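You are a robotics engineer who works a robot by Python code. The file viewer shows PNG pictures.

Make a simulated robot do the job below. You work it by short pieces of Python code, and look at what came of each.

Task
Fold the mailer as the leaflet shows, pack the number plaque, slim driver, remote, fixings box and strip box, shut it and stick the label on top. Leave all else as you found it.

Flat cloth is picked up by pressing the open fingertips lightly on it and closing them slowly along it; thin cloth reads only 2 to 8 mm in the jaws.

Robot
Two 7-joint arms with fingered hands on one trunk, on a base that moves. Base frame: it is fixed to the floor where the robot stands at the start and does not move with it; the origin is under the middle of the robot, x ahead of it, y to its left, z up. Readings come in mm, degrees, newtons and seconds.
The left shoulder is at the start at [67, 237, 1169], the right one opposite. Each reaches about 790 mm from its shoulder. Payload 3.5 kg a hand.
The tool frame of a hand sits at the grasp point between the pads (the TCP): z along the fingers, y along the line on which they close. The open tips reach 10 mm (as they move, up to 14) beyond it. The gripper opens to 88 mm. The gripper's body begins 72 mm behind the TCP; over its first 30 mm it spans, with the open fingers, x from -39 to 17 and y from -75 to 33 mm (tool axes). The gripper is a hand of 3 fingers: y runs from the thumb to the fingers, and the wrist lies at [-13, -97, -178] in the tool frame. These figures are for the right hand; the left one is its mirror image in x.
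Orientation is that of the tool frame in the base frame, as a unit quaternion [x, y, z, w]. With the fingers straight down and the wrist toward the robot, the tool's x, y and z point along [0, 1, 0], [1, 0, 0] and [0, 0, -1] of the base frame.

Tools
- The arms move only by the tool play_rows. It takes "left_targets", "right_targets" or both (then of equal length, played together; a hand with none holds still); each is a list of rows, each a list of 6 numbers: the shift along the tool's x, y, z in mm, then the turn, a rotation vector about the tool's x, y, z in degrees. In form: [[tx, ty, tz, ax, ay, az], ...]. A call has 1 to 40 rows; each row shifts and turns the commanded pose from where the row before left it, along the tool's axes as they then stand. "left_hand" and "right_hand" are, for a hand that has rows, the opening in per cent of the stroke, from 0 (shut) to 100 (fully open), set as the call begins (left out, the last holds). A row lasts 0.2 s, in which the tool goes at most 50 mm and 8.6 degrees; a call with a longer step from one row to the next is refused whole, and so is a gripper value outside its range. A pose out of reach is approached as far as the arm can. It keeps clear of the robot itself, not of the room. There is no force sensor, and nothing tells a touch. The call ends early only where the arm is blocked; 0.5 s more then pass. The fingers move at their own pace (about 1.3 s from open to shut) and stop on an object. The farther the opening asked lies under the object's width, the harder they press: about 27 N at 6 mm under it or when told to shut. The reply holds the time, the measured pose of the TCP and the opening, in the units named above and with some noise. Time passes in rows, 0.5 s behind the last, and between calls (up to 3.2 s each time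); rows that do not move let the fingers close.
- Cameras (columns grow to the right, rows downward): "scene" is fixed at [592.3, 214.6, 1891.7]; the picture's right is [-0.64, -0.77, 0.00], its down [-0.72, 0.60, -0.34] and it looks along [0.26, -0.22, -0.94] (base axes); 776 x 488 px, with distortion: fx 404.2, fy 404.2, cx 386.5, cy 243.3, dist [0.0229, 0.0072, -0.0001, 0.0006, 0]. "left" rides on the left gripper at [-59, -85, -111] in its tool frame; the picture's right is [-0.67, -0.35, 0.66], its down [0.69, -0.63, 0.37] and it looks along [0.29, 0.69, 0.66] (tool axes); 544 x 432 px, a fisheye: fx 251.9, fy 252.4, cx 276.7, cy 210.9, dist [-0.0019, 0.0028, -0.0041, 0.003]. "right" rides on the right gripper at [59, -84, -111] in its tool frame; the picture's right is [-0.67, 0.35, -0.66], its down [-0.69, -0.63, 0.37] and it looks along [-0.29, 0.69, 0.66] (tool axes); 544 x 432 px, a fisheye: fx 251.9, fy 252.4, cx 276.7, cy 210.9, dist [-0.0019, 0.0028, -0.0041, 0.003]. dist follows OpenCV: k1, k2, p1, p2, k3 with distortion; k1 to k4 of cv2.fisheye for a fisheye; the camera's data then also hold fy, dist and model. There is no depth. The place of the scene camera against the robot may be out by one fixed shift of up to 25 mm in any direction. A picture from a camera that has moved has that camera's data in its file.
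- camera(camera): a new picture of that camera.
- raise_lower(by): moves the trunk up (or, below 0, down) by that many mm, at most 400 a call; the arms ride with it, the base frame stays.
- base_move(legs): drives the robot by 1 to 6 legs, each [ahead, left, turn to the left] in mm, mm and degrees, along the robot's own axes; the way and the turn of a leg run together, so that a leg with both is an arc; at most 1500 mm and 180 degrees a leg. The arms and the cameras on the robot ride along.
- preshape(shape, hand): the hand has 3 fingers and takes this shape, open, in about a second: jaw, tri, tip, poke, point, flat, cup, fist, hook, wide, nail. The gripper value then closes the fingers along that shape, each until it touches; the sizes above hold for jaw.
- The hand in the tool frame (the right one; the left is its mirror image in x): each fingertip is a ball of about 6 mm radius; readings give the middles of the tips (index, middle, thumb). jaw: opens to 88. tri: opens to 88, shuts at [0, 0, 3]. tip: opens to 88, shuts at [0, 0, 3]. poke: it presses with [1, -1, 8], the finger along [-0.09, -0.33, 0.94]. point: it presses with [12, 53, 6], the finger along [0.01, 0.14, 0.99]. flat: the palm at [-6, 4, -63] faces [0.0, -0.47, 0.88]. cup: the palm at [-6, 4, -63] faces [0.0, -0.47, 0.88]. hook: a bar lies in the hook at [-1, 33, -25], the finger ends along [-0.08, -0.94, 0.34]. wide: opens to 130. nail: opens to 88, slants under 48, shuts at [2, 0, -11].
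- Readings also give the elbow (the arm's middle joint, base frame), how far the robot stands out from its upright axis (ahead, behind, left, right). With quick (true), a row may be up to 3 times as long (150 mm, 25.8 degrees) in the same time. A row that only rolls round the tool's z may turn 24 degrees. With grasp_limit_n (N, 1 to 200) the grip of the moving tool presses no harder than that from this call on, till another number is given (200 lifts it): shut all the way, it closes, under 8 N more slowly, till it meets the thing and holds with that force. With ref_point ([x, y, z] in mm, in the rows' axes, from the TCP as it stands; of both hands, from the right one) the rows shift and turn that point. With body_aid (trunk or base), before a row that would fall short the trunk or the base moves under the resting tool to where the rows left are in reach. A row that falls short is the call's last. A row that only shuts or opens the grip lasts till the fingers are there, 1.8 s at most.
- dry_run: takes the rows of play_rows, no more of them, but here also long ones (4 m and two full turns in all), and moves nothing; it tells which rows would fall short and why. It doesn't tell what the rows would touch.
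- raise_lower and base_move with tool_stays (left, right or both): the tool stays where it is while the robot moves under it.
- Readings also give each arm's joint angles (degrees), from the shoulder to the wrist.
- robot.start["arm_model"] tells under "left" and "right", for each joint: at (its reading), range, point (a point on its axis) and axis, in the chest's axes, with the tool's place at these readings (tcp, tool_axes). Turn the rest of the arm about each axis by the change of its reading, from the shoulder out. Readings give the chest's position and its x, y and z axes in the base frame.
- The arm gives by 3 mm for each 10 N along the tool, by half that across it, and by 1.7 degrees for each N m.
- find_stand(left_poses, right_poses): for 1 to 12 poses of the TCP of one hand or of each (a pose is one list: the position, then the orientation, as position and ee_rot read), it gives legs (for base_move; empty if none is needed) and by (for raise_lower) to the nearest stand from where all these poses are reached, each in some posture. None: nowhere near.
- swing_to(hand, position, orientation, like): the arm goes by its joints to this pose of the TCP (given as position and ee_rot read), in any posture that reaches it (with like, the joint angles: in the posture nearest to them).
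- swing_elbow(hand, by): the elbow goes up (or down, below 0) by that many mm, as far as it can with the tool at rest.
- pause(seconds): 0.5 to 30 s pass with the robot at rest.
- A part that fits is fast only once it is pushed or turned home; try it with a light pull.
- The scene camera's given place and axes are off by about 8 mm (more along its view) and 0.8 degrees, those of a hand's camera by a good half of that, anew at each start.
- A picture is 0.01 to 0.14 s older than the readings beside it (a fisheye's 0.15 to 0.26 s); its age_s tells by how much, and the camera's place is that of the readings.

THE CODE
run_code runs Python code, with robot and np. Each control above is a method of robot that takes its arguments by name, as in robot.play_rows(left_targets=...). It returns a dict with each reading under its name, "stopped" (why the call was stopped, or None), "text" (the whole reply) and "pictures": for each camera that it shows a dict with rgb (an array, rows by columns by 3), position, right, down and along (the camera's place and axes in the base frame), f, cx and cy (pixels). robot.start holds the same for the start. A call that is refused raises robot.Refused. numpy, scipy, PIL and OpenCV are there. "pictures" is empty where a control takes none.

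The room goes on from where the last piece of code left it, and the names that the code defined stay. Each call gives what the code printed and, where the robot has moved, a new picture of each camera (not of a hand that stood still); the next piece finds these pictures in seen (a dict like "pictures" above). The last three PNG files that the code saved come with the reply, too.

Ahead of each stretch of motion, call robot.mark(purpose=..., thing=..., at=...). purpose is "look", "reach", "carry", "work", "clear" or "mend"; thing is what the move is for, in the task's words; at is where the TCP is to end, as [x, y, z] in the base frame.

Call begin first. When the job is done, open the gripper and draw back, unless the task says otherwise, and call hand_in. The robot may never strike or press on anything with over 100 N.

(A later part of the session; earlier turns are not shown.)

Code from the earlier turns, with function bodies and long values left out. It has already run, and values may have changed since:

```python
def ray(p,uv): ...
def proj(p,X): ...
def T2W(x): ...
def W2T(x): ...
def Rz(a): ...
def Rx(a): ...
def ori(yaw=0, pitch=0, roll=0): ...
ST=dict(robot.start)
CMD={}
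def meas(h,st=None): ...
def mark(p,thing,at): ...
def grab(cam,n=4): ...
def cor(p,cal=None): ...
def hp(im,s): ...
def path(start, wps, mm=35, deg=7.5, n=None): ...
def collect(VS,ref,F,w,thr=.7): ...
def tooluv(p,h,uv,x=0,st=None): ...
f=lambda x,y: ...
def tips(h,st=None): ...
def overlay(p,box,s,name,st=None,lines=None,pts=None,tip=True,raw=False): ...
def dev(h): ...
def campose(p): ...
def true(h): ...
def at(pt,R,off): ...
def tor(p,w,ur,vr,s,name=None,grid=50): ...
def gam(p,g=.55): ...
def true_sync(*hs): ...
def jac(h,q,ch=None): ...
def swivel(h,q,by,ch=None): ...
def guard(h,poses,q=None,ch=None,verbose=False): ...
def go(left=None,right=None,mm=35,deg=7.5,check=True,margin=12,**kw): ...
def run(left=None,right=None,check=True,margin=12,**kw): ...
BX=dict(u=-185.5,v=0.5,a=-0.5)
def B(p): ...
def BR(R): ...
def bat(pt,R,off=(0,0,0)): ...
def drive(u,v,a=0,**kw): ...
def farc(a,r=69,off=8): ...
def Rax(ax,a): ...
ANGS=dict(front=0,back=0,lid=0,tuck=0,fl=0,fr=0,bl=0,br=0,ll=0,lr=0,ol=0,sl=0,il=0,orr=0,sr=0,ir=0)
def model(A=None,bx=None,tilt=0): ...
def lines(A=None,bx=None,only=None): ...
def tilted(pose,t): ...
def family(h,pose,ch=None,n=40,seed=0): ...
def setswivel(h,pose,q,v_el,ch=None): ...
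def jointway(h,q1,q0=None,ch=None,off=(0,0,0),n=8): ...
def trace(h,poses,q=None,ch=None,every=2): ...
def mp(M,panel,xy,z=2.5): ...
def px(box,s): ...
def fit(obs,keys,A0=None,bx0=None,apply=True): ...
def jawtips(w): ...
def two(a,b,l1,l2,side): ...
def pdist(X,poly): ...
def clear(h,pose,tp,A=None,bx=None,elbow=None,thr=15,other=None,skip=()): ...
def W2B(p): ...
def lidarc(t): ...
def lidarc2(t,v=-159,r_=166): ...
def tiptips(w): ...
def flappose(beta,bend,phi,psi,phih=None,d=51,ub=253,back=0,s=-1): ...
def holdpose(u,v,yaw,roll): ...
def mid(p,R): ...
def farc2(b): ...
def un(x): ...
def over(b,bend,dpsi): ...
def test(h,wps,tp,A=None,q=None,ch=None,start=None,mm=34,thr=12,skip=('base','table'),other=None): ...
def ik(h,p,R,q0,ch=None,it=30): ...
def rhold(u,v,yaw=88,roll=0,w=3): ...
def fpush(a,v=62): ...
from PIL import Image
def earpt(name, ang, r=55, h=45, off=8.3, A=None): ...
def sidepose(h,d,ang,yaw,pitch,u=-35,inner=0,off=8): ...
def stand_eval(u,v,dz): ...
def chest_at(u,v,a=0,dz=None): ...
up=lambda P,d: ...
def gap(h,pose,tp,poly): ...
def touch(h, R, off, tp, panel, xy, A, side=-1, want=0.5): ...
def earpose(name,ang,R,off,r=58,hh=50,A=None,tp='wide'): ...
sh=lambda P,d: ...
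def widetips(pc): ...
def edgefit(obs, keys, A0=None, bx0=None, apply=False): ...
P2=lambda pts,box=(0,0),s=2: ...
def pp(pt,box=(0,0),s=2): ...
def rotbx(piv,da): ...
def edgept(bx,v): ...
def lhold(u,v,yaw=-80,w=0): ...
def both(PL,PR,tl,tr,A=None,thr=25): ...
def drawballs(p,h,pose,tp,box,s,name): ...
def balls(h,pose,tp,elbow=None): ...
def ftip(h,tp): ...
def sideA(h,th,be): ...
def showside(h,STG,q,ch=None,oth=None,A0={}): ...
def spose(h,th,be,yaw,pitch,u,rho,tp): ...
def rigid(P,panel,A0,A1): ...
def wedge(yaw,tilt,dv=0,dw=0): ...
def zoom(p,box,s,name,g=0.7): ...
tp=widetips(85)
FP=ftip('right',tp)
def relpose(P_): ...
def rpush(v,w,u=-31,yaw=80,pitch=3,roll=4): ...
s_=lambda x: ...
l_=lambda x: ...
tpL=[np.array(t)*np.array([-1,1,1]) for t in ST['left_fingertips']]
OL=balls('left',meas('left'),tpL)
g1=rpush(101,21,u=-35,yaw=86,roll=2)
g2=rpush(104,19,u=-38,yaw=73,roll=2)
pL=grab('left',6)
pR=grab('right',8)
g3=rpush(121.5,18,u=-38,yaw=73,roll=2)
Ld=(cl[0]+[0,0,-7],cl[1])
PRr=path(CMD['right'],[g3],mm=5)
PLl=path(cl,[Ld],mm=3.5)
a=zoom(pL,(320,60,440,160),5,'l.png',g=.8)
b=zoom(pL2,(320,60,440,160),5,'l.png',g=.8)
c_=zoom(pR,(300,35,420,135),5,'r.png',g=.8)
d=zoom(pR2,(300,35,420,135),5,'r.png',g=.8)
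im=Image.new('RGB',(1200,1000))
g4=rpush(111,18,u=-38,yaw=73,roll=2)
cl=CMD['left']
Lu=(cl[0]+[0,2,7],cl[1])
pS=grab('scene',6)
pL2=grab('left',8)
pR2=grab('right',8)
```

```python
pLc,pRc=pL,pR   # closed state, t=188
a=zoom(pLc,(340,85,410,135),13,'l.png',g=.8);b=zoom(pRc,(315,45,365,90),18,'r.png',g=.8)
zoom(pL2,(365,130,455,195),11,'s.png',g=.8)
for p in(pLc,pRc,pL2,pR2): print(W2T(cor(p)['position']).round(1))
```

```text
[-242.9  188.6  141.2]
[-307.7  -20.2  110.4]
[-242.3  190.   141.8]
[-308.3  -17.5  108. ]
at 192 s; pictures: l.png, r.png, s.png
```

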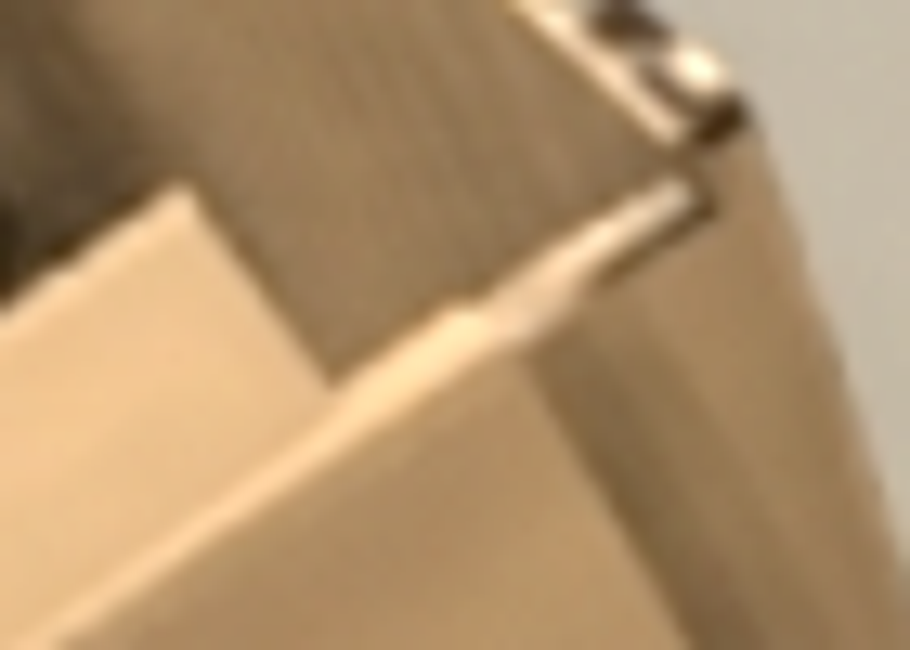

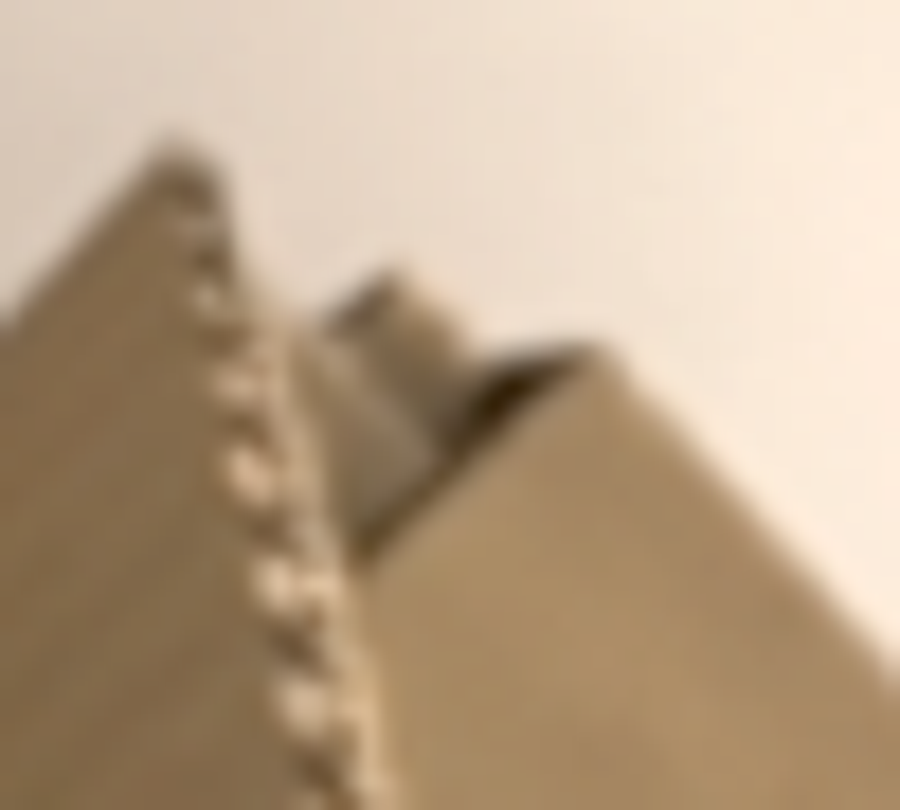

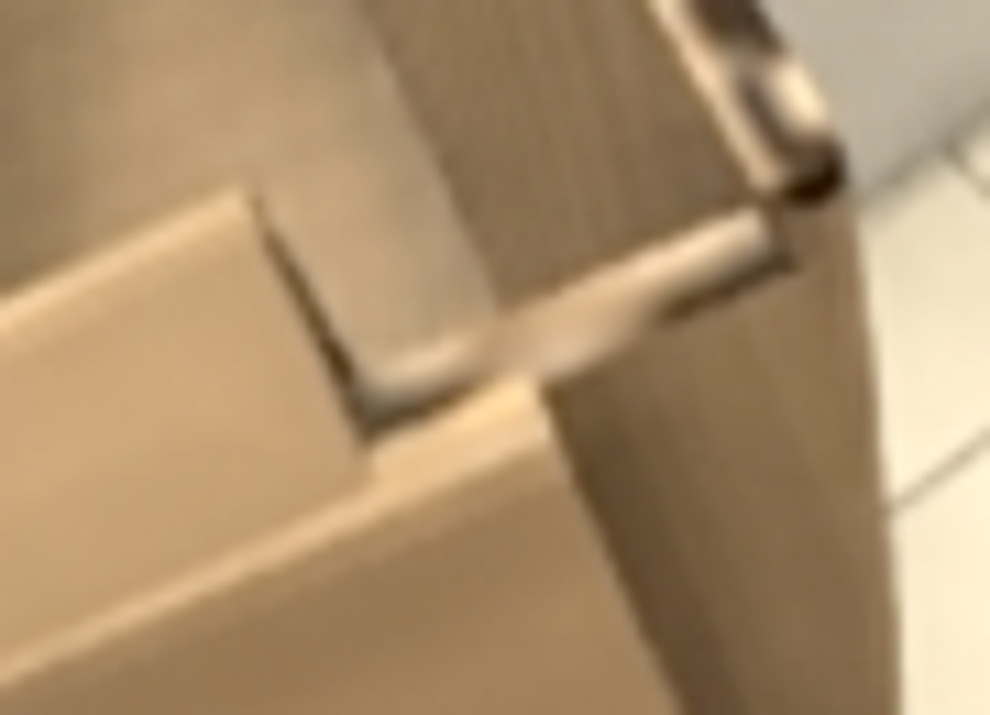

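```python
def T3(pa,ua,pb,ub):
    A_=np.zeros((3,3));b=np.zeros(3);L=[]
    for p,u in((pa,ua),(pb,ub)):
        q=cor(p);d=ray(q,np.array([u]))[0];d=d/np.linalg.norm(d);Mx=np.eye(3)-np.outer(d,d);A_+=Mx;b+=Mx@q['position'];L.append((Mx,q['position']))
    X=np.linalg.solve(A_,b);return np.ravel(W2T(X)),[round(float(np.linalg.norm(Mx@(X-o))),1) for Mx,o in L]
l_=lambda x:pp(x,(340,85),13);r_=lambda x:pp(x,(315,45),18)
oc,e1=T3(pLc,l_((470,305)),pRc,r_((410,285)));ic,e2=T3(pLc,l_((185,185)),pRc,r_((600,340)));fc,e3=T3(pLc,l_((690,130)),pRc,r_((215,165)))
print(oc,e1,ic,e2,fc,e3);print('inner top - outer top',Rz(3.5)@(ic-oc),'front top - outer top',Rz(3.5)@(fc-oc))
def J(p,X): q=cor(p);u0=proj(q,T2W(X))[0];return np.stack([proj(q,T2W(X+Rz(-3.5)@e))[0]-u0 for e in np.eye(3)],1)
Jl=J(pLc,oc);Jr=J(pRc,oc);print(Jl.round(2),Jr.round(2))
d=np.r_[l_((185,185))-l_((360,425)),r_((600,340))-r_((475,360))]
print(np.linalg.lstsq(np.r_[Jl,Jr][:,1:],d,rcond=None)[:2])
```

```text
[-254.50971633  124.79245127   90.56142097] [0.7, 0.7] [-250.90794247  119.60513459   94.61795038] [0.7, 0.7] [-262.49766933  122.43252799   89.09179688] [0.8, 0.8]
inner top - outer top [ 3.91173394 -4.95775826  4.05652941] front top - outer top [-7.82898399 -2.84317442 -1.46962409]
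[[-2.52  1.35 -1.34]
 [ 1.72  1.52 -2.18]] [[ 1.15 -0.17  1.26]
 [ 1.17 -0.49 -1.03]]
(array([-5.94025987,  4.27616762]), array([0.52954621]))
at 192 s; pictures: none, as the robot has not moved
```

```python
s_=lambda x:pp(x,(260,210),4.5);l_=lambda x:pp(x,(0,0),2);r_=l_
obs=[(pS,'ir',(81,-314),s_((803,203))),(pS,'lid',(343.5,122),s_((163,640))),(pS,'lid',(343.5,-122),s_((557,278))),(pS,'back',(174.5,-129.5),s_((582,358))),(pS,'base',(86.5,-129.5),s_((585,397))),(pS,'il',(81,314),s_((302,671))),(pS,'il',(83,228.5),s_((243,697))),(pS,'il',(-83,228.5),s_((455,945))),
(pL2,'ol',(-87,133),l_((897,520))),(pL2,'ol',(-87,221),pp((530,378),(365,130),11)),(pL2,'front',(-174,129.5),pp((760,190),(365,130),11)),(pL2,'base',(-86.5,-129.5),l_((703,100))),(pL2,'back',(174.5,-129.5),l_((400,177))),(pL2,'lid',(343.5,-122),l_((203,53))),(pL2,'il',(-83,228.5),pp((240,190),(365,130),11)),
(pR2,'front',(-174,129.5),r_((654,93))),(pR2,'front',(-174,-11),r_((570,293))),(pR2,'il',(-83,228.5),r_((692,110)))]
A_,b_=fit(obs,['u','v','a','ol','il','front','back','lid','t'],A0=dict(sl=45,il=112),bx0=dict(u=-205,v=0,a=-16),apply=True)
for h in('left','right'): print(h,[W2B(t).round(1) for t in tips(h)])
tpL=[np.array(t)*np.array([-1,1,1]) for t in ST['left_fingertips']];tpR=[np.array(t) for t in ST['right_fingertips']]
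print(clear('left',meas('left'),tpL,thr=10));print(clear('right',meas('right'),tpR,thr=10))
overlay(pL2,(80,0,470,340),2.6,'l.png',lines=[v for k,v in model().items() if k[0]!='T'])
overlay(pR2,(80,20,470,432),2.4,'r.png',lines=[v for k,v in model().items() if k[0]!='T'])
```

```text
{'u': -196.4, 'v': 2.3, 'a': -13.6, 'ol': 90.5, 'il': 117.3, 'front': 83.5, 'back': 81.6, 'lid': 7.6, 't': 0.1} res [-0.5 -0.4  0.5 -0.7 -0.1 -1.  -2.2 -2.3  0.3 -0.7  0.4  0.5  0.1 -0.5  0.  -0.9  0.6 -1.5 -0.9 -0.9  5.4  0.4  2.2 -0.   0.4 -0.5 -1.7 -2.8  1.4  1.5  2.2
  0.4  0.1  0.2  2.8  0.4]
left [array([ 0.3, 95. , 41.8]), array([ 12.5, 100.7,  43. ]), array([-16.5, 141.1,  39.3])]
right [array([-40.4,  93. ,  18.9]), array([-26.4,  91.6,  17.8]), array([-49.8, -27.4,  13.3])]
{'thumb/fl': 7, 'thumbbase/fl': 9, 'thumb/ol': 0, 'thumbbase/ol': 0, 'palm/il': 8, 'index/il': 8, 'middle/il': 3, 'thumb/il': 2, 'thumbbase/il': -1}
{'index/base': 9, 'middle/base': 8, 'thumb/base': 3, 'index/il': 4, 'middle/il': 4}
at 192 s; pictures: l.png, r.png
```

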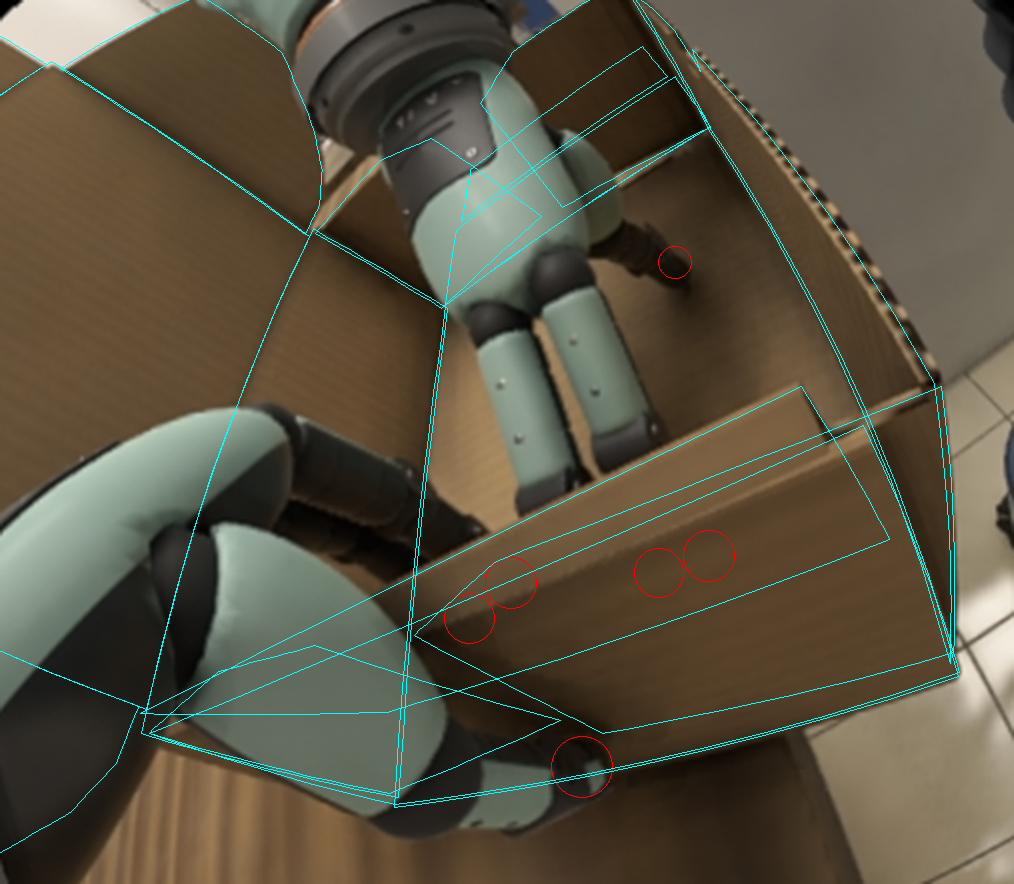

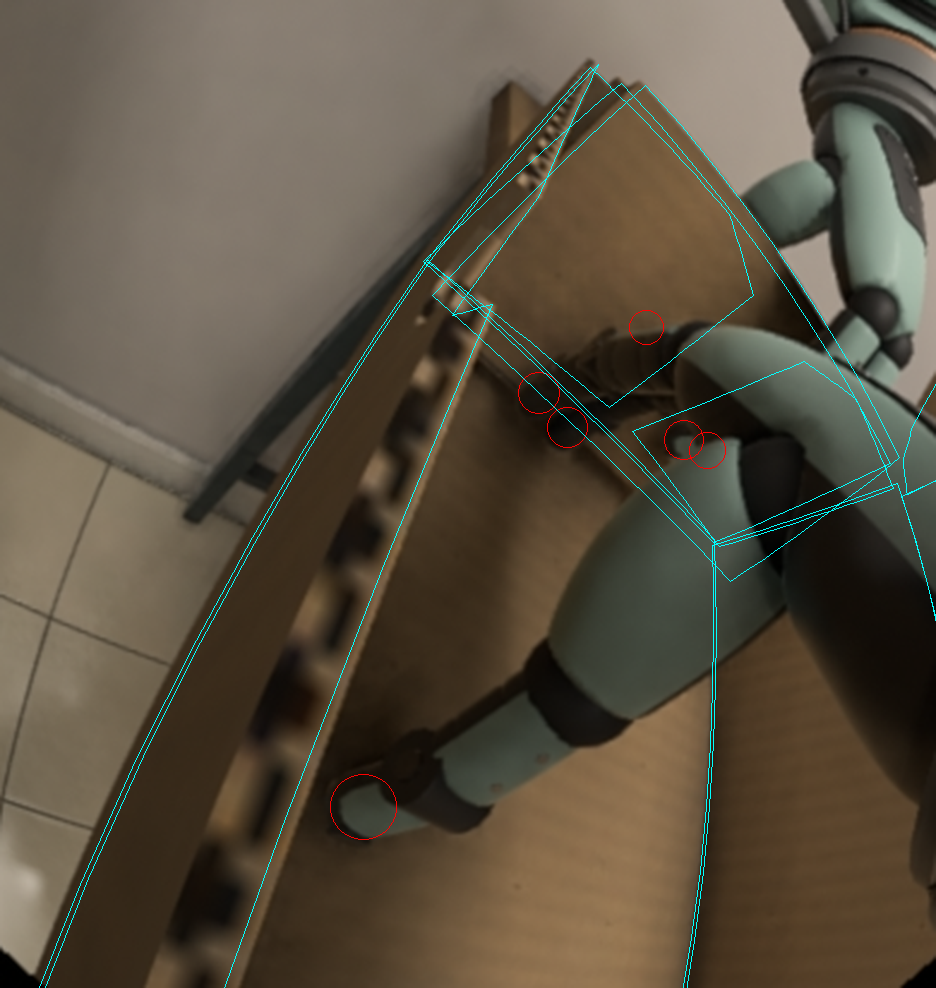

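```python
drawballs(pR2,'left',meas('left'),tpL,(370,30,500,215),6,'r.png')
zoom(pR2,(370,30,500,215),6,'s.png',g=.7)
drawballs(pL2,'right',meas('right'),tpR,(200,0,370,210),5,'l.png')
q=cor(pR2);P_=meas('left');print(P_[1].T@(np.ravel(W2T(q['position']))-P_[0]))
```

```text
[-160.99413023  109.08777085  -55.40794563]
at 192 s; pictures: r.png, s.png, l.png
```

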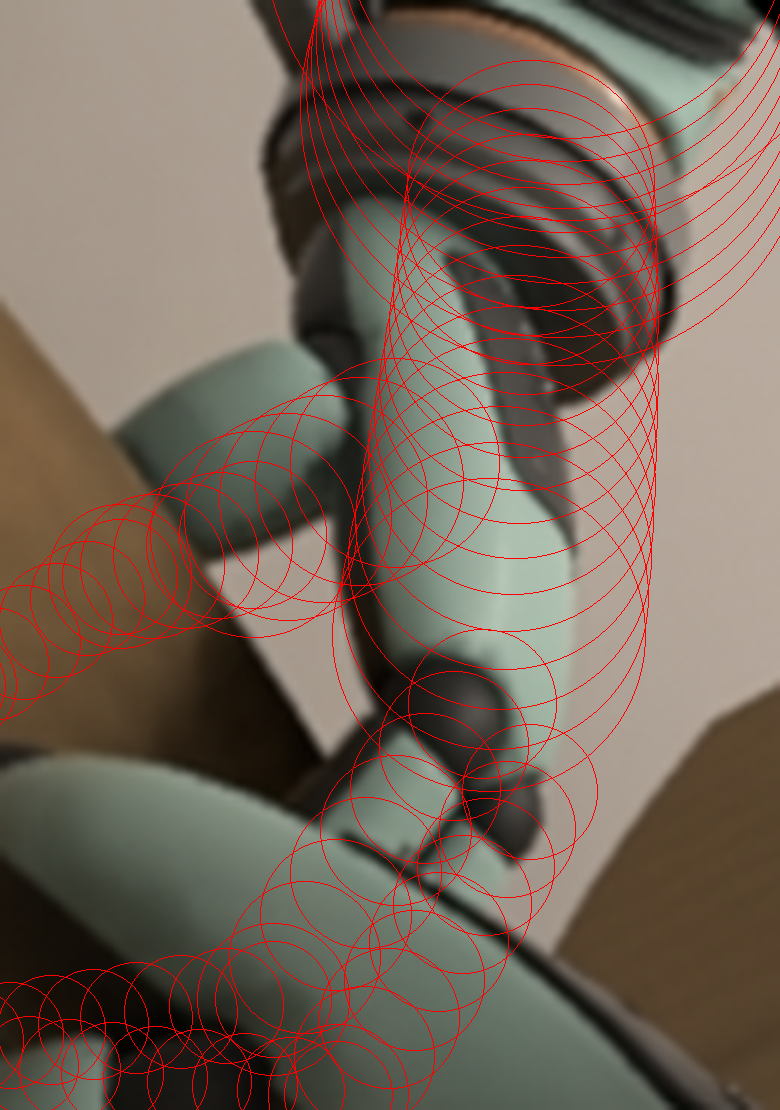

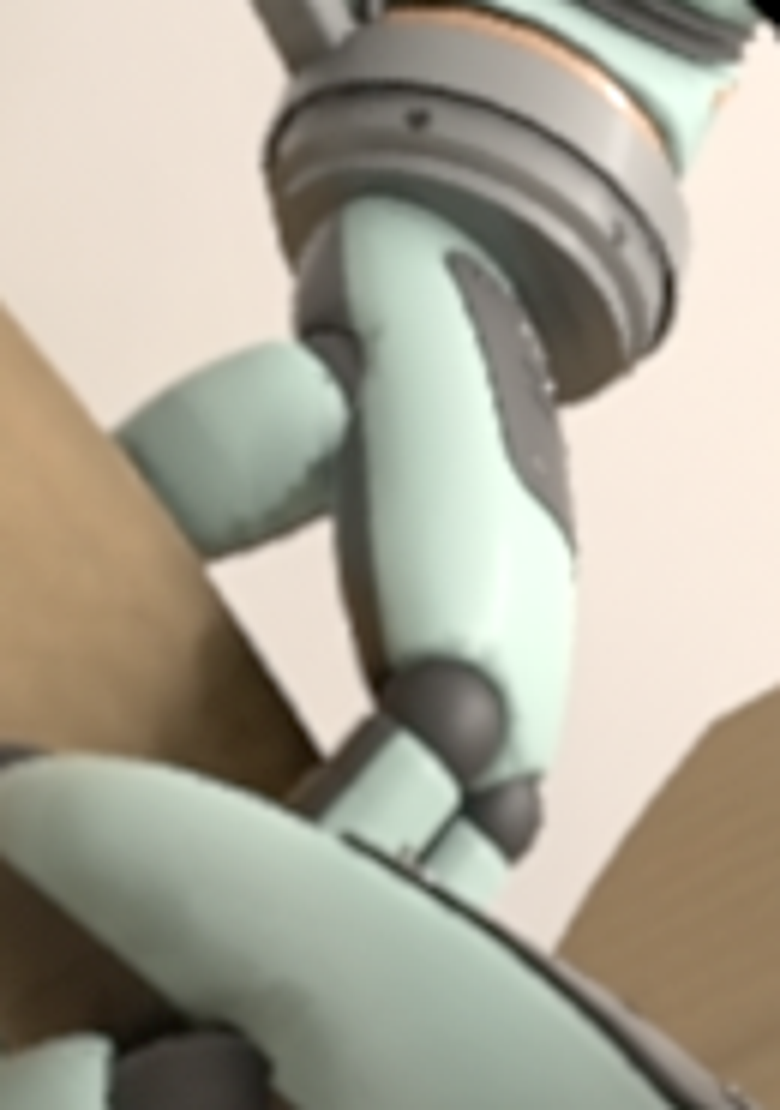

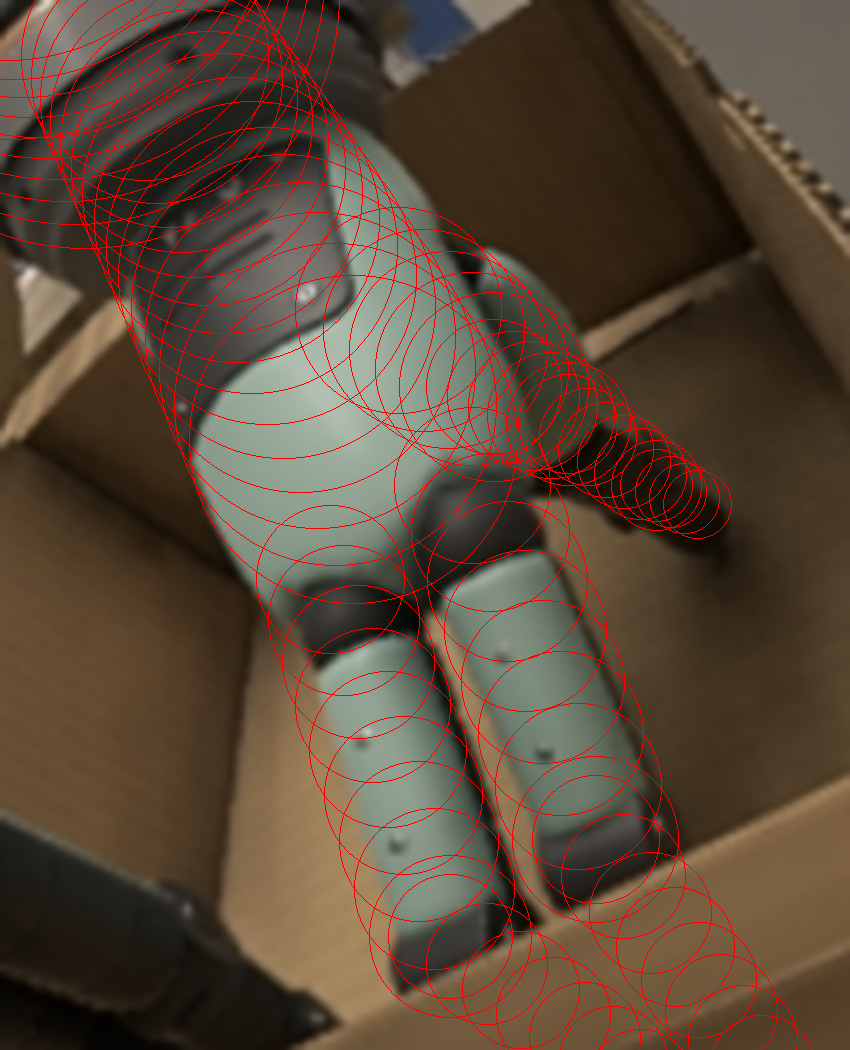

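```python
BX.update(t=0);ANGS.update(sl=46,il=115)
tp28=widetips(28);th28=np.array([0,-24.5,3.])
def palmgap(h,P_,A=None):
    M=model(A);n=np.array([0,-.47,.88]);n/=np.linalg.norm(n);s=1 if h=='left' else -1;out=[]
    for pan,y,z in(('i'+h[0],228.5,0),('ol' if s>0 else 'orr',221,0)):
        X=np.array([mp(M,pan,(u,s*y),z)+[0,0,1.2] for u in np.arange(-80,81,2)]);Y=(X-P_[0])@P_[1];Y[:,0]*=-s
        m=(Y[:,0]>-22)&(Y[:,0]<18);d=(Y[m]-[0,4,-63])@n;i=d.argmin();out.append((round(float(d[i]),1),Y[m][i].round().tolist()))
    return out
def lpress(w,u=-14,v=140.5,yaw=-74,tilt=14): return bat([u,v,w],Rx(-tilt)@ori(yaw,0),th28)
for yaw in(-66,-74,-82):
  for tilt in(10,14,18):
    for w in(30,24):
        P_=lpress(w,yaw=yaw,tilt=tilt);print(yaw,tilt,w,palmgap('left',P_),{k:v for k,v in clear('left',P_,tp28,thr=8,other=balls('right',meas('right'),tpR)).items() if 'fl' not in k})
guard('left',path(CMD['left'],[lpress(24)]))
```

```text
-66 10 30 [(-1.5, [-20.0, 13.0, -60.0]), (6.8, [-20.0, 3.0, -56.0])] {'palm/ol': 4, 'thumb/ol': 1, 'thumbbase/ol': 0, 'palm/il': -1, 'index/il': 6, 'middle/il': 0, 'thumb/il': 8, 'thumbbase/il': 3}
-66 10 24 [(-7.6, [-22.0, 15.0, -66.0]), (0.7, [-22.0, 5.0, -62.0])] {'palm/bl': 8, 'palm/ol': -1, 'thumb/ol': 1, 'thumbbase/ol': 0, 'palm/il': -7, 'index/il': 4, 'middle/il': -2, 'thumbbase/il': 3}
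-66 14 30 [(-2.0, [-20.0, 18.0, -58.0]), (5.8, [-21.0, 8.0, -54.0])] {'palm/ol': 4, 'thumb/ol': 1, 'thumbbase/ol': 4, 'palm/il': 0, 'index/il': 6, 'middle/il': 1, 'thumbbase/il': 8}
-66 14 24 [(-8.2, [-22.0, 20.0, -64.0]), (-0.3, [-22.0, 10.0, -60.0])] {'palm/ol': -2, 'thumb/ol': 1, 'thumbbase/ol': 4, 'palm/il': -6, 'index/il': 4, 'middle/il': -1, 'thumbbase/il': 8}
-66 18 30 [(-2.2, [-21.0, 23.0, -55.0]), (5.2, [-21.0, 12.0, -53.0])] {'palm/ol': 5, 'thumb/ol': 1, 'palm/il': 2, 'index/il': 6, 'middle/il': 1}
-66 18 24 [(-8.4, [-22.0, 25.0, -61.0]), (-1.0, [-22.0, 15.0, -58.0])] {'middle/bl': 6, 'palm/ol': 0, 'thumb/ol': 1, 'palm/il': -3, 'index/il': 4, 'middle/il': -1}
-74 10 30 [(0.5, [-22.0, 9.0, -60.0]), (8.8, [-20.0, -1.0, -56.0])] {'palm/ol': 5, 'thumb/ol': 1, 'thumbbase/ol': 0, 'palm/il': 0, 'index/il': 8, 'middle/il': 4, 'thumb/il': 7, 'thumbbase/il': 3, 'index/other': 6}
-74 10 24 [(-5.2, [-21.0, 10.0, -66.0]), (2.8, [-22.0, 1.0, -62.0])] {'palm/ol': 0, 'thumb/ol': 1, 'thumbbase/ol': 0, 'palm/il': -6, 'index/il': 6, 'middle/il': 2, 'thumbbase/il': 3, 'index/other': 6}
-74 14 30 [(0.3, [-20.0, 13.0, -58.0]), (7.9, [-21.0, 4.0, -54.0])] {'palm/ol': 5, 'thumb/ol': 1, 'thumbbase/ol': 4, 'palm/il': 0, 'index/il': 8, 'middle/il': 4, 'thumbbase/il': 8, 'index/other': 6}
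-74 14 24 [(-5.8, [-22.0, 15.0, -64.0]), (2.1, [-21.0, 5.0, -60.0])] {'palm/ol': -1, 'thumb/ol': 1, 'thumbbase/ol': 4, 'palm/il': -6, 'index/il': 6, 'middle/il': 2, 'thumbbase/il': 8, 'index/other': 6}
-74 18 30 [(0.2, [-21.0, 18.0, -55.0]), (7.3, [-22.0, 8.0, -53.0])] {'palm/ol': 6, 'thumb/ol': 1, 'palm/il': 2, 'middle/il': 4, 'index/other': 6}
-74 18 24 [(-5.7, [-21.0, 20.0, -61.0]), (1.4, [-21.0, 10.0, -58.0])] {'palm/ol': 0, 'thumb/ol': 1, 'palm/il': -4, 'index/il': 6, 'middle/il': 2, 'index/other': 6}
-82 10 30 [(2.4, [-20.0, 5.0, -60.0]), (10.3, [-21.0, -4.0, -56.0])] {'palm/ol': 6, 'thumb/ol': 1, 'thumbbase/ol': 0, 'palm/il': 0, 'middle/il': 6, 'thumb/il': 7, 'thumbbase/il': 3, 'index/other': -2}
-82 10 24 [(-3.4, [-22.0, 6.0, -66.0]), (4.6, [-21.0, -3.0, -62.0])] {'palm/ol': 1, 'thumb/ol': 1, 'thumbbase/ol': -1, 'palm/il': -5, 'index/il': 6, 'middle/il': 4, 'thumbbase/il': 3, 'index/other': -3}
-82 14 30 [(2.1, [-21.0, 10.0, -58.0]), (9.6, [-21.0, -0.0, -54.0])] {'palm/ol': 6, 'thumb/ol': 1, 'thumbbase/ol': 4, 'palm/il': 0, 'middle/il': 7, 'thumbbase/il': 8, 'index/other': -2}
-82 14 24 [(-3.8, [-21.0, 11.0, -64.0]), (3.8, [-21.0, 1.0, -60.0])] {'palm/ol': 0, 'thumb/ol': 1, 'thumbbase/ol': 4, 'palm/il': -6, 'index/il': 7, 'middle/il': 5, 'thumbbase/il': 8, 'index/other': -2}
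-82 18 30 [(2.1, [-21.0, 14.0, -55.0]), (9.2, [-20.0, 4.0, -53.0])] {'palm/ol': 6, 'thumb/ol': 1, 'palm/il': 2, 'middle/il': 7, 'index/other': -2}
-82 18 24 [(-3.8, [-21.0, 16.0, -61.0]), (3.2, [-22.0, 6.0, -58.0])] {'palm/ol': 0, 'thumb/ol': 1, 'palm/il': -4, 'index/il': 7, 'middle/il': 5, 'index/other': -2}
left clear {'block': 719, 'wall': 47, 'table': 268, 'lim': 45} e 0.000 end q [ 37.  22. -23.  52. 111. -87. -60.] elbow [-430.  305.  260.] wrist [-158.  256.  182.]
at 192 s; pictures: none, as the robot has not moved
```

```python
def lpress(w,u=-12,v=140.5,yaw=-75,tilt=13): return bat([u,v,w],Rx(-tilt)@ori(yaw,0),th28)
wps=[lpress(34)+(10,),lpress(23.5)+(5,)]
mark('work','spine of the left side wall',wps[-1][0])
go(left=wps,deg=4)
def look3(bl=(330,90,470,230),br=(280,30,420,170)):
    global pS,pL,pR
    pS=grab('scene',6);pL=grab('left',8);pR=grab('right',8)
    zoom(pS,(260,210,490,440),4,'s.png')
    Image.fromarray(pL['rgb']).resize((1088,864),Image.LANCZOS).save('l.png')
    Image.fromarray(pR['rgb']).resize((1088,864),Image.LANCZOS).save('r.png')
    for h in('left','right'): print(h,[W2B(t).round(1).tolist() for t in tips(h)])
look3()
```

```text
left clear {'block': 717, 'wall': 43, 'table': 268, 'lim': 44} e 0.000 end q [ 38.  22. -23.  51. 110. -88. -61.] elbow [-427.  302.  261.] wrist [-155.  252.  183.]
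dry 6 rows ok
t 193.5 stopped None base [-655.8  -12.2   -0.6] chest z 1254.4
left [-173.3  119.    33.5]  err [0.9 0.5 1.7] rot [ 0.1  0.  -0.1] w 37.8 wide elbow [-431.  304.  258.] q [ 37.  22. -24.  54. 110. -88. -59.]
    tips [[-4.9, 24.3, 3.3], [8.6, 24.5, 1.9], [0.5, -25.2, 2.5]] -> [[-177.6, 94.5, 35.8], [-164.1, 94.8, 36.4], [-173.6, 143.0, 25.6]]
right [-230.5   44.1   11.6]  err [-0.1  1.   2. ] rot [ 0.  -0.1  0.3] w 110.8 wide elbow [-459. -255.  229.] q [ 34.   8. -44.  70.  64. -61. -15.]
    tips [[4.9, 61.0, -4.8], [-9.4, 60.9, -3.5], [0.2, -60.1, -5.1]] -> [[-214.0, 102.7, 19.8], [-200.6, 97.8, 18.0], [-251.3, -12.5, 13.5]]
left [[-3.4, 94.0, 35.8], [9.7, 97.5, 36.4], [-10.9, 142.2, 25.6]]
right [[-40.7, 93.4, 19.8], [-26.5, 91.8, 18.0], [-49.8, -27.2, 13.5]]
at 194 s; pictures: scene, left, s.png, l.png, r.png
```

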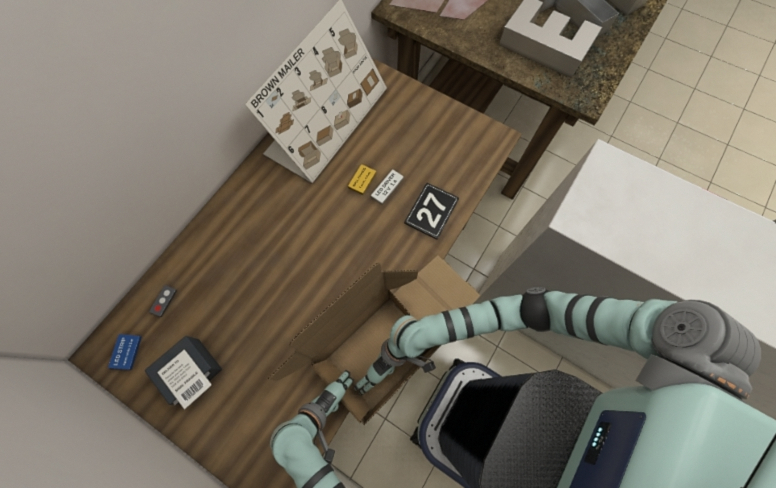

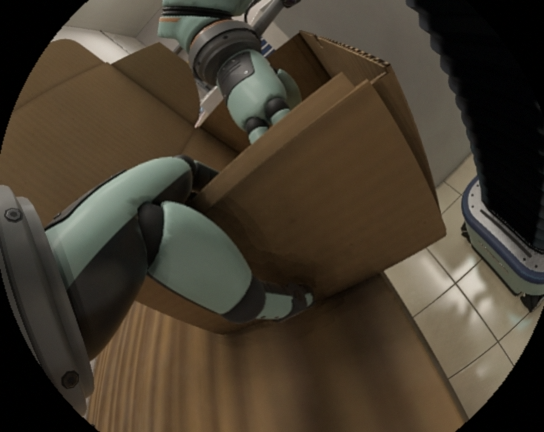

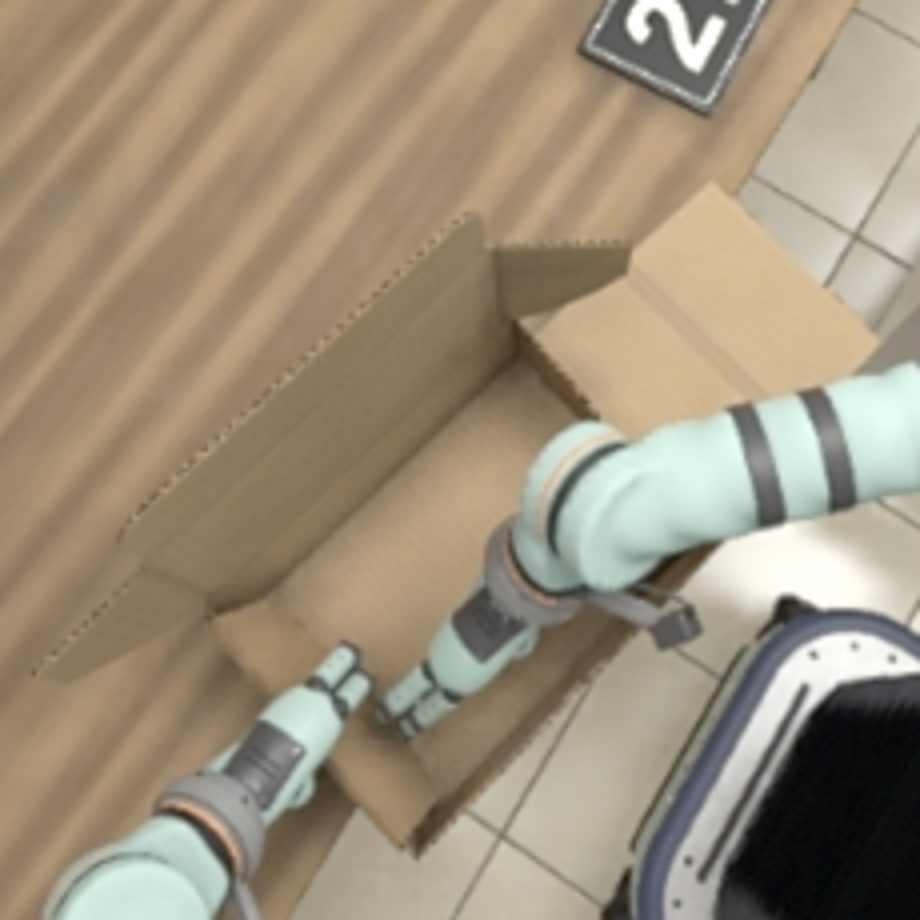

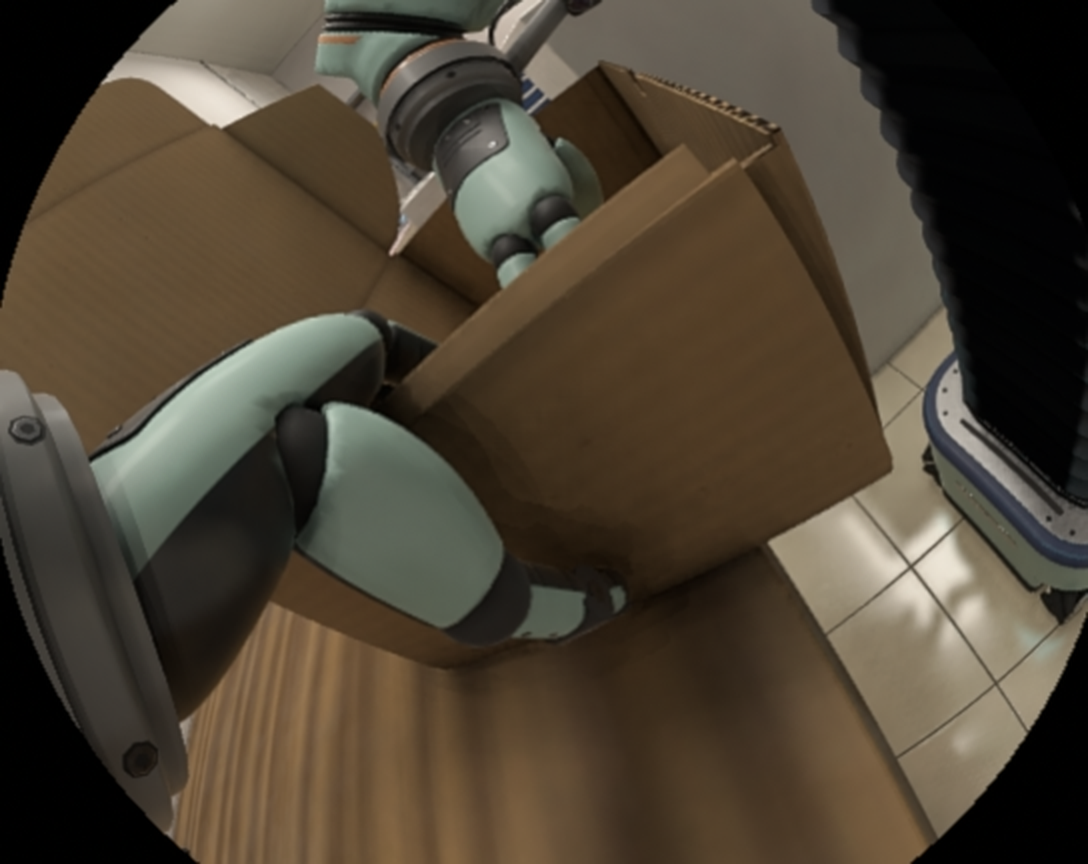

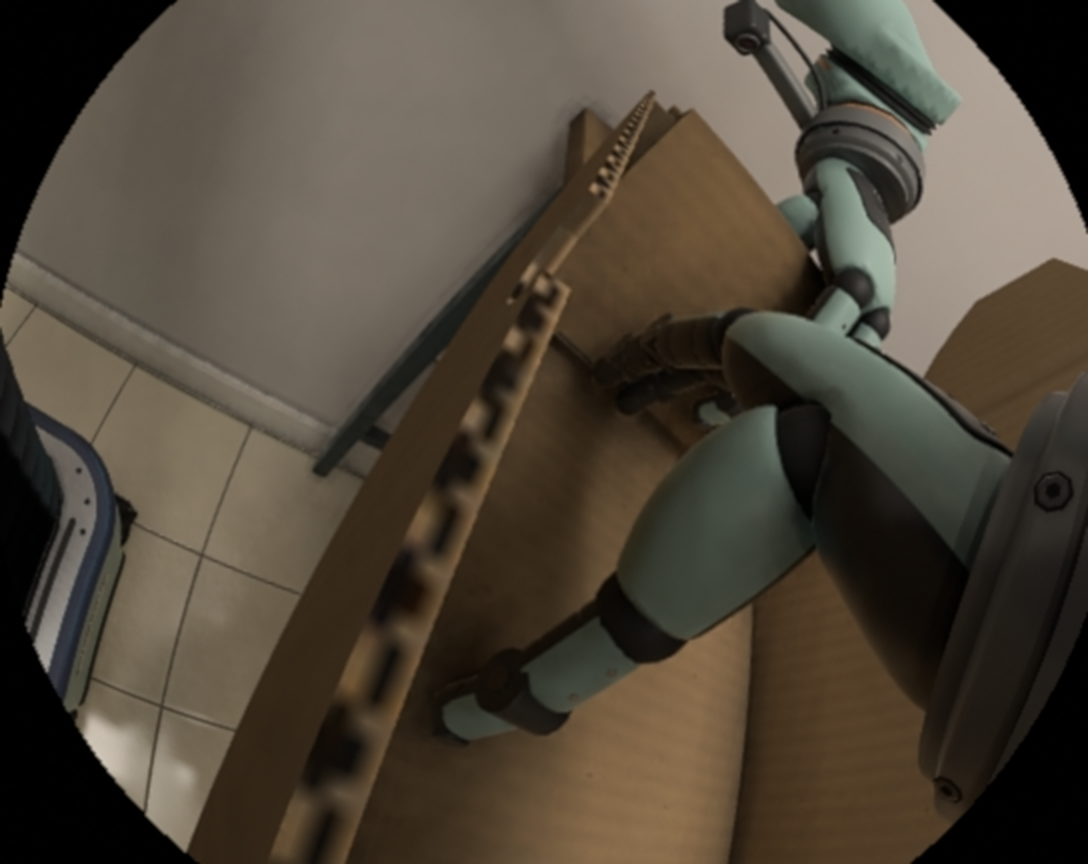

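```python
def rpush(v,w,u=-38,yaw=91,pitch=3,roll=0): return bat([u,v,w],ori(yaw,pitch,roll),FP)
def ldown(d):
    c_=CMD['left'];return (c_[0]+BR(np.eye(3))@np.array([0,-np.sin(np.radians(7)),-np.cos(np.radians(7))])*d,c_[1])
g=[rpush(97,18.5,u=-37,yaw=88,roll=1),rpush(111,18)]
PLl=path(CMD['left'],[ldown(8)],mm=4);PRr=path(CMD['right'],g,mm=6,deg=3)
print(clear('right',g[-1],tp,other=balls('left',meas('left'),tp28),thr=14))
mark('work','tabs of the left side wall into their slots',g[-1][0])
run(left=PLl,right=[CMD['right']]*2+PRr)
look3();zoom(pR,(235,35,385,225),5.5,'r.png',g=.8)
```

```text
{'index/base': 8, 'middle/base': 8, 'thumb/base': 2, 'index/fl': 9, 'middle/fl': 6, 'index/ol': 13, 'middle/ol': 11, 'index/il': -7, 'middle/il': -7, 'index/table': 12, 'middle/table': 12, 'middle/other': 11}
left clear {'block': 712, 'wall': 65, 'table': 266, 'lim': 43} e 0.000 end q [ 38.  21. -23.  49. 110. -87. -62.] elbow [-426.  298.  260.] wrist [-155.  251.  175.]
right clear {'block': 165, 'wall': 418, 'table': 262, 'lim': 27} e 0.001 end q [ 38.   5. -44.  61.  71. -60. -27.] elbow [-442. -235.  241.] wrist [-233.  -46.  182.]
dry 6 rows ok
t 195.2 stopped None base [-655.8  -12.2   -0.6] chest z 1254.4
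left [-172.5  118.4   27.5]  err [1.9 0.9 3.7] rot [ 0.5 -0.2 -0.1] w 37.2 wide elbow [-429.  299.  258.] q [ 37.  22. -24.  52. 110. -87. -60.]
    tips [[-4.9, 24.3, 3.3], [8.6, 24.5, 1.9], [-0.2, -25.6, 3.5]] -> [[-176.9, 93.9, 29.6], [-163.3, 94.2, 30.3], [-173.6, 142.7, 18.7]]
right [-222.9   60.7   10.4]  err [-0.4  0.2  0.9] rot [-0.3 -0.1  0.2] w 110.8 wide elbow [-445. -238.  236.] q [ 38.   5. -44.  63.  70. -61. -26.]
    tips [[6.1, 60.5, -4.5], [-8.1, 58.5, -3.1], [0.2, -60.1, -5.1]] -> [[-215.9, 120.8, 17.7], [-202.4, 115.8, 16.3], [-236.1, 1.9, 12.6]]
left [[-2.5, 93.6, 29.6], [10.6, 97.1, 30.3], [-10.8, 141.8, 18.7]]
right [[-46.7, 110.6, 17.7], [-32.5, 109.0, 16.3], [-38.4, -9.7, 12.6]]
at 195 s; pictures: scene, right, left, s.png, l.png, r.png
```

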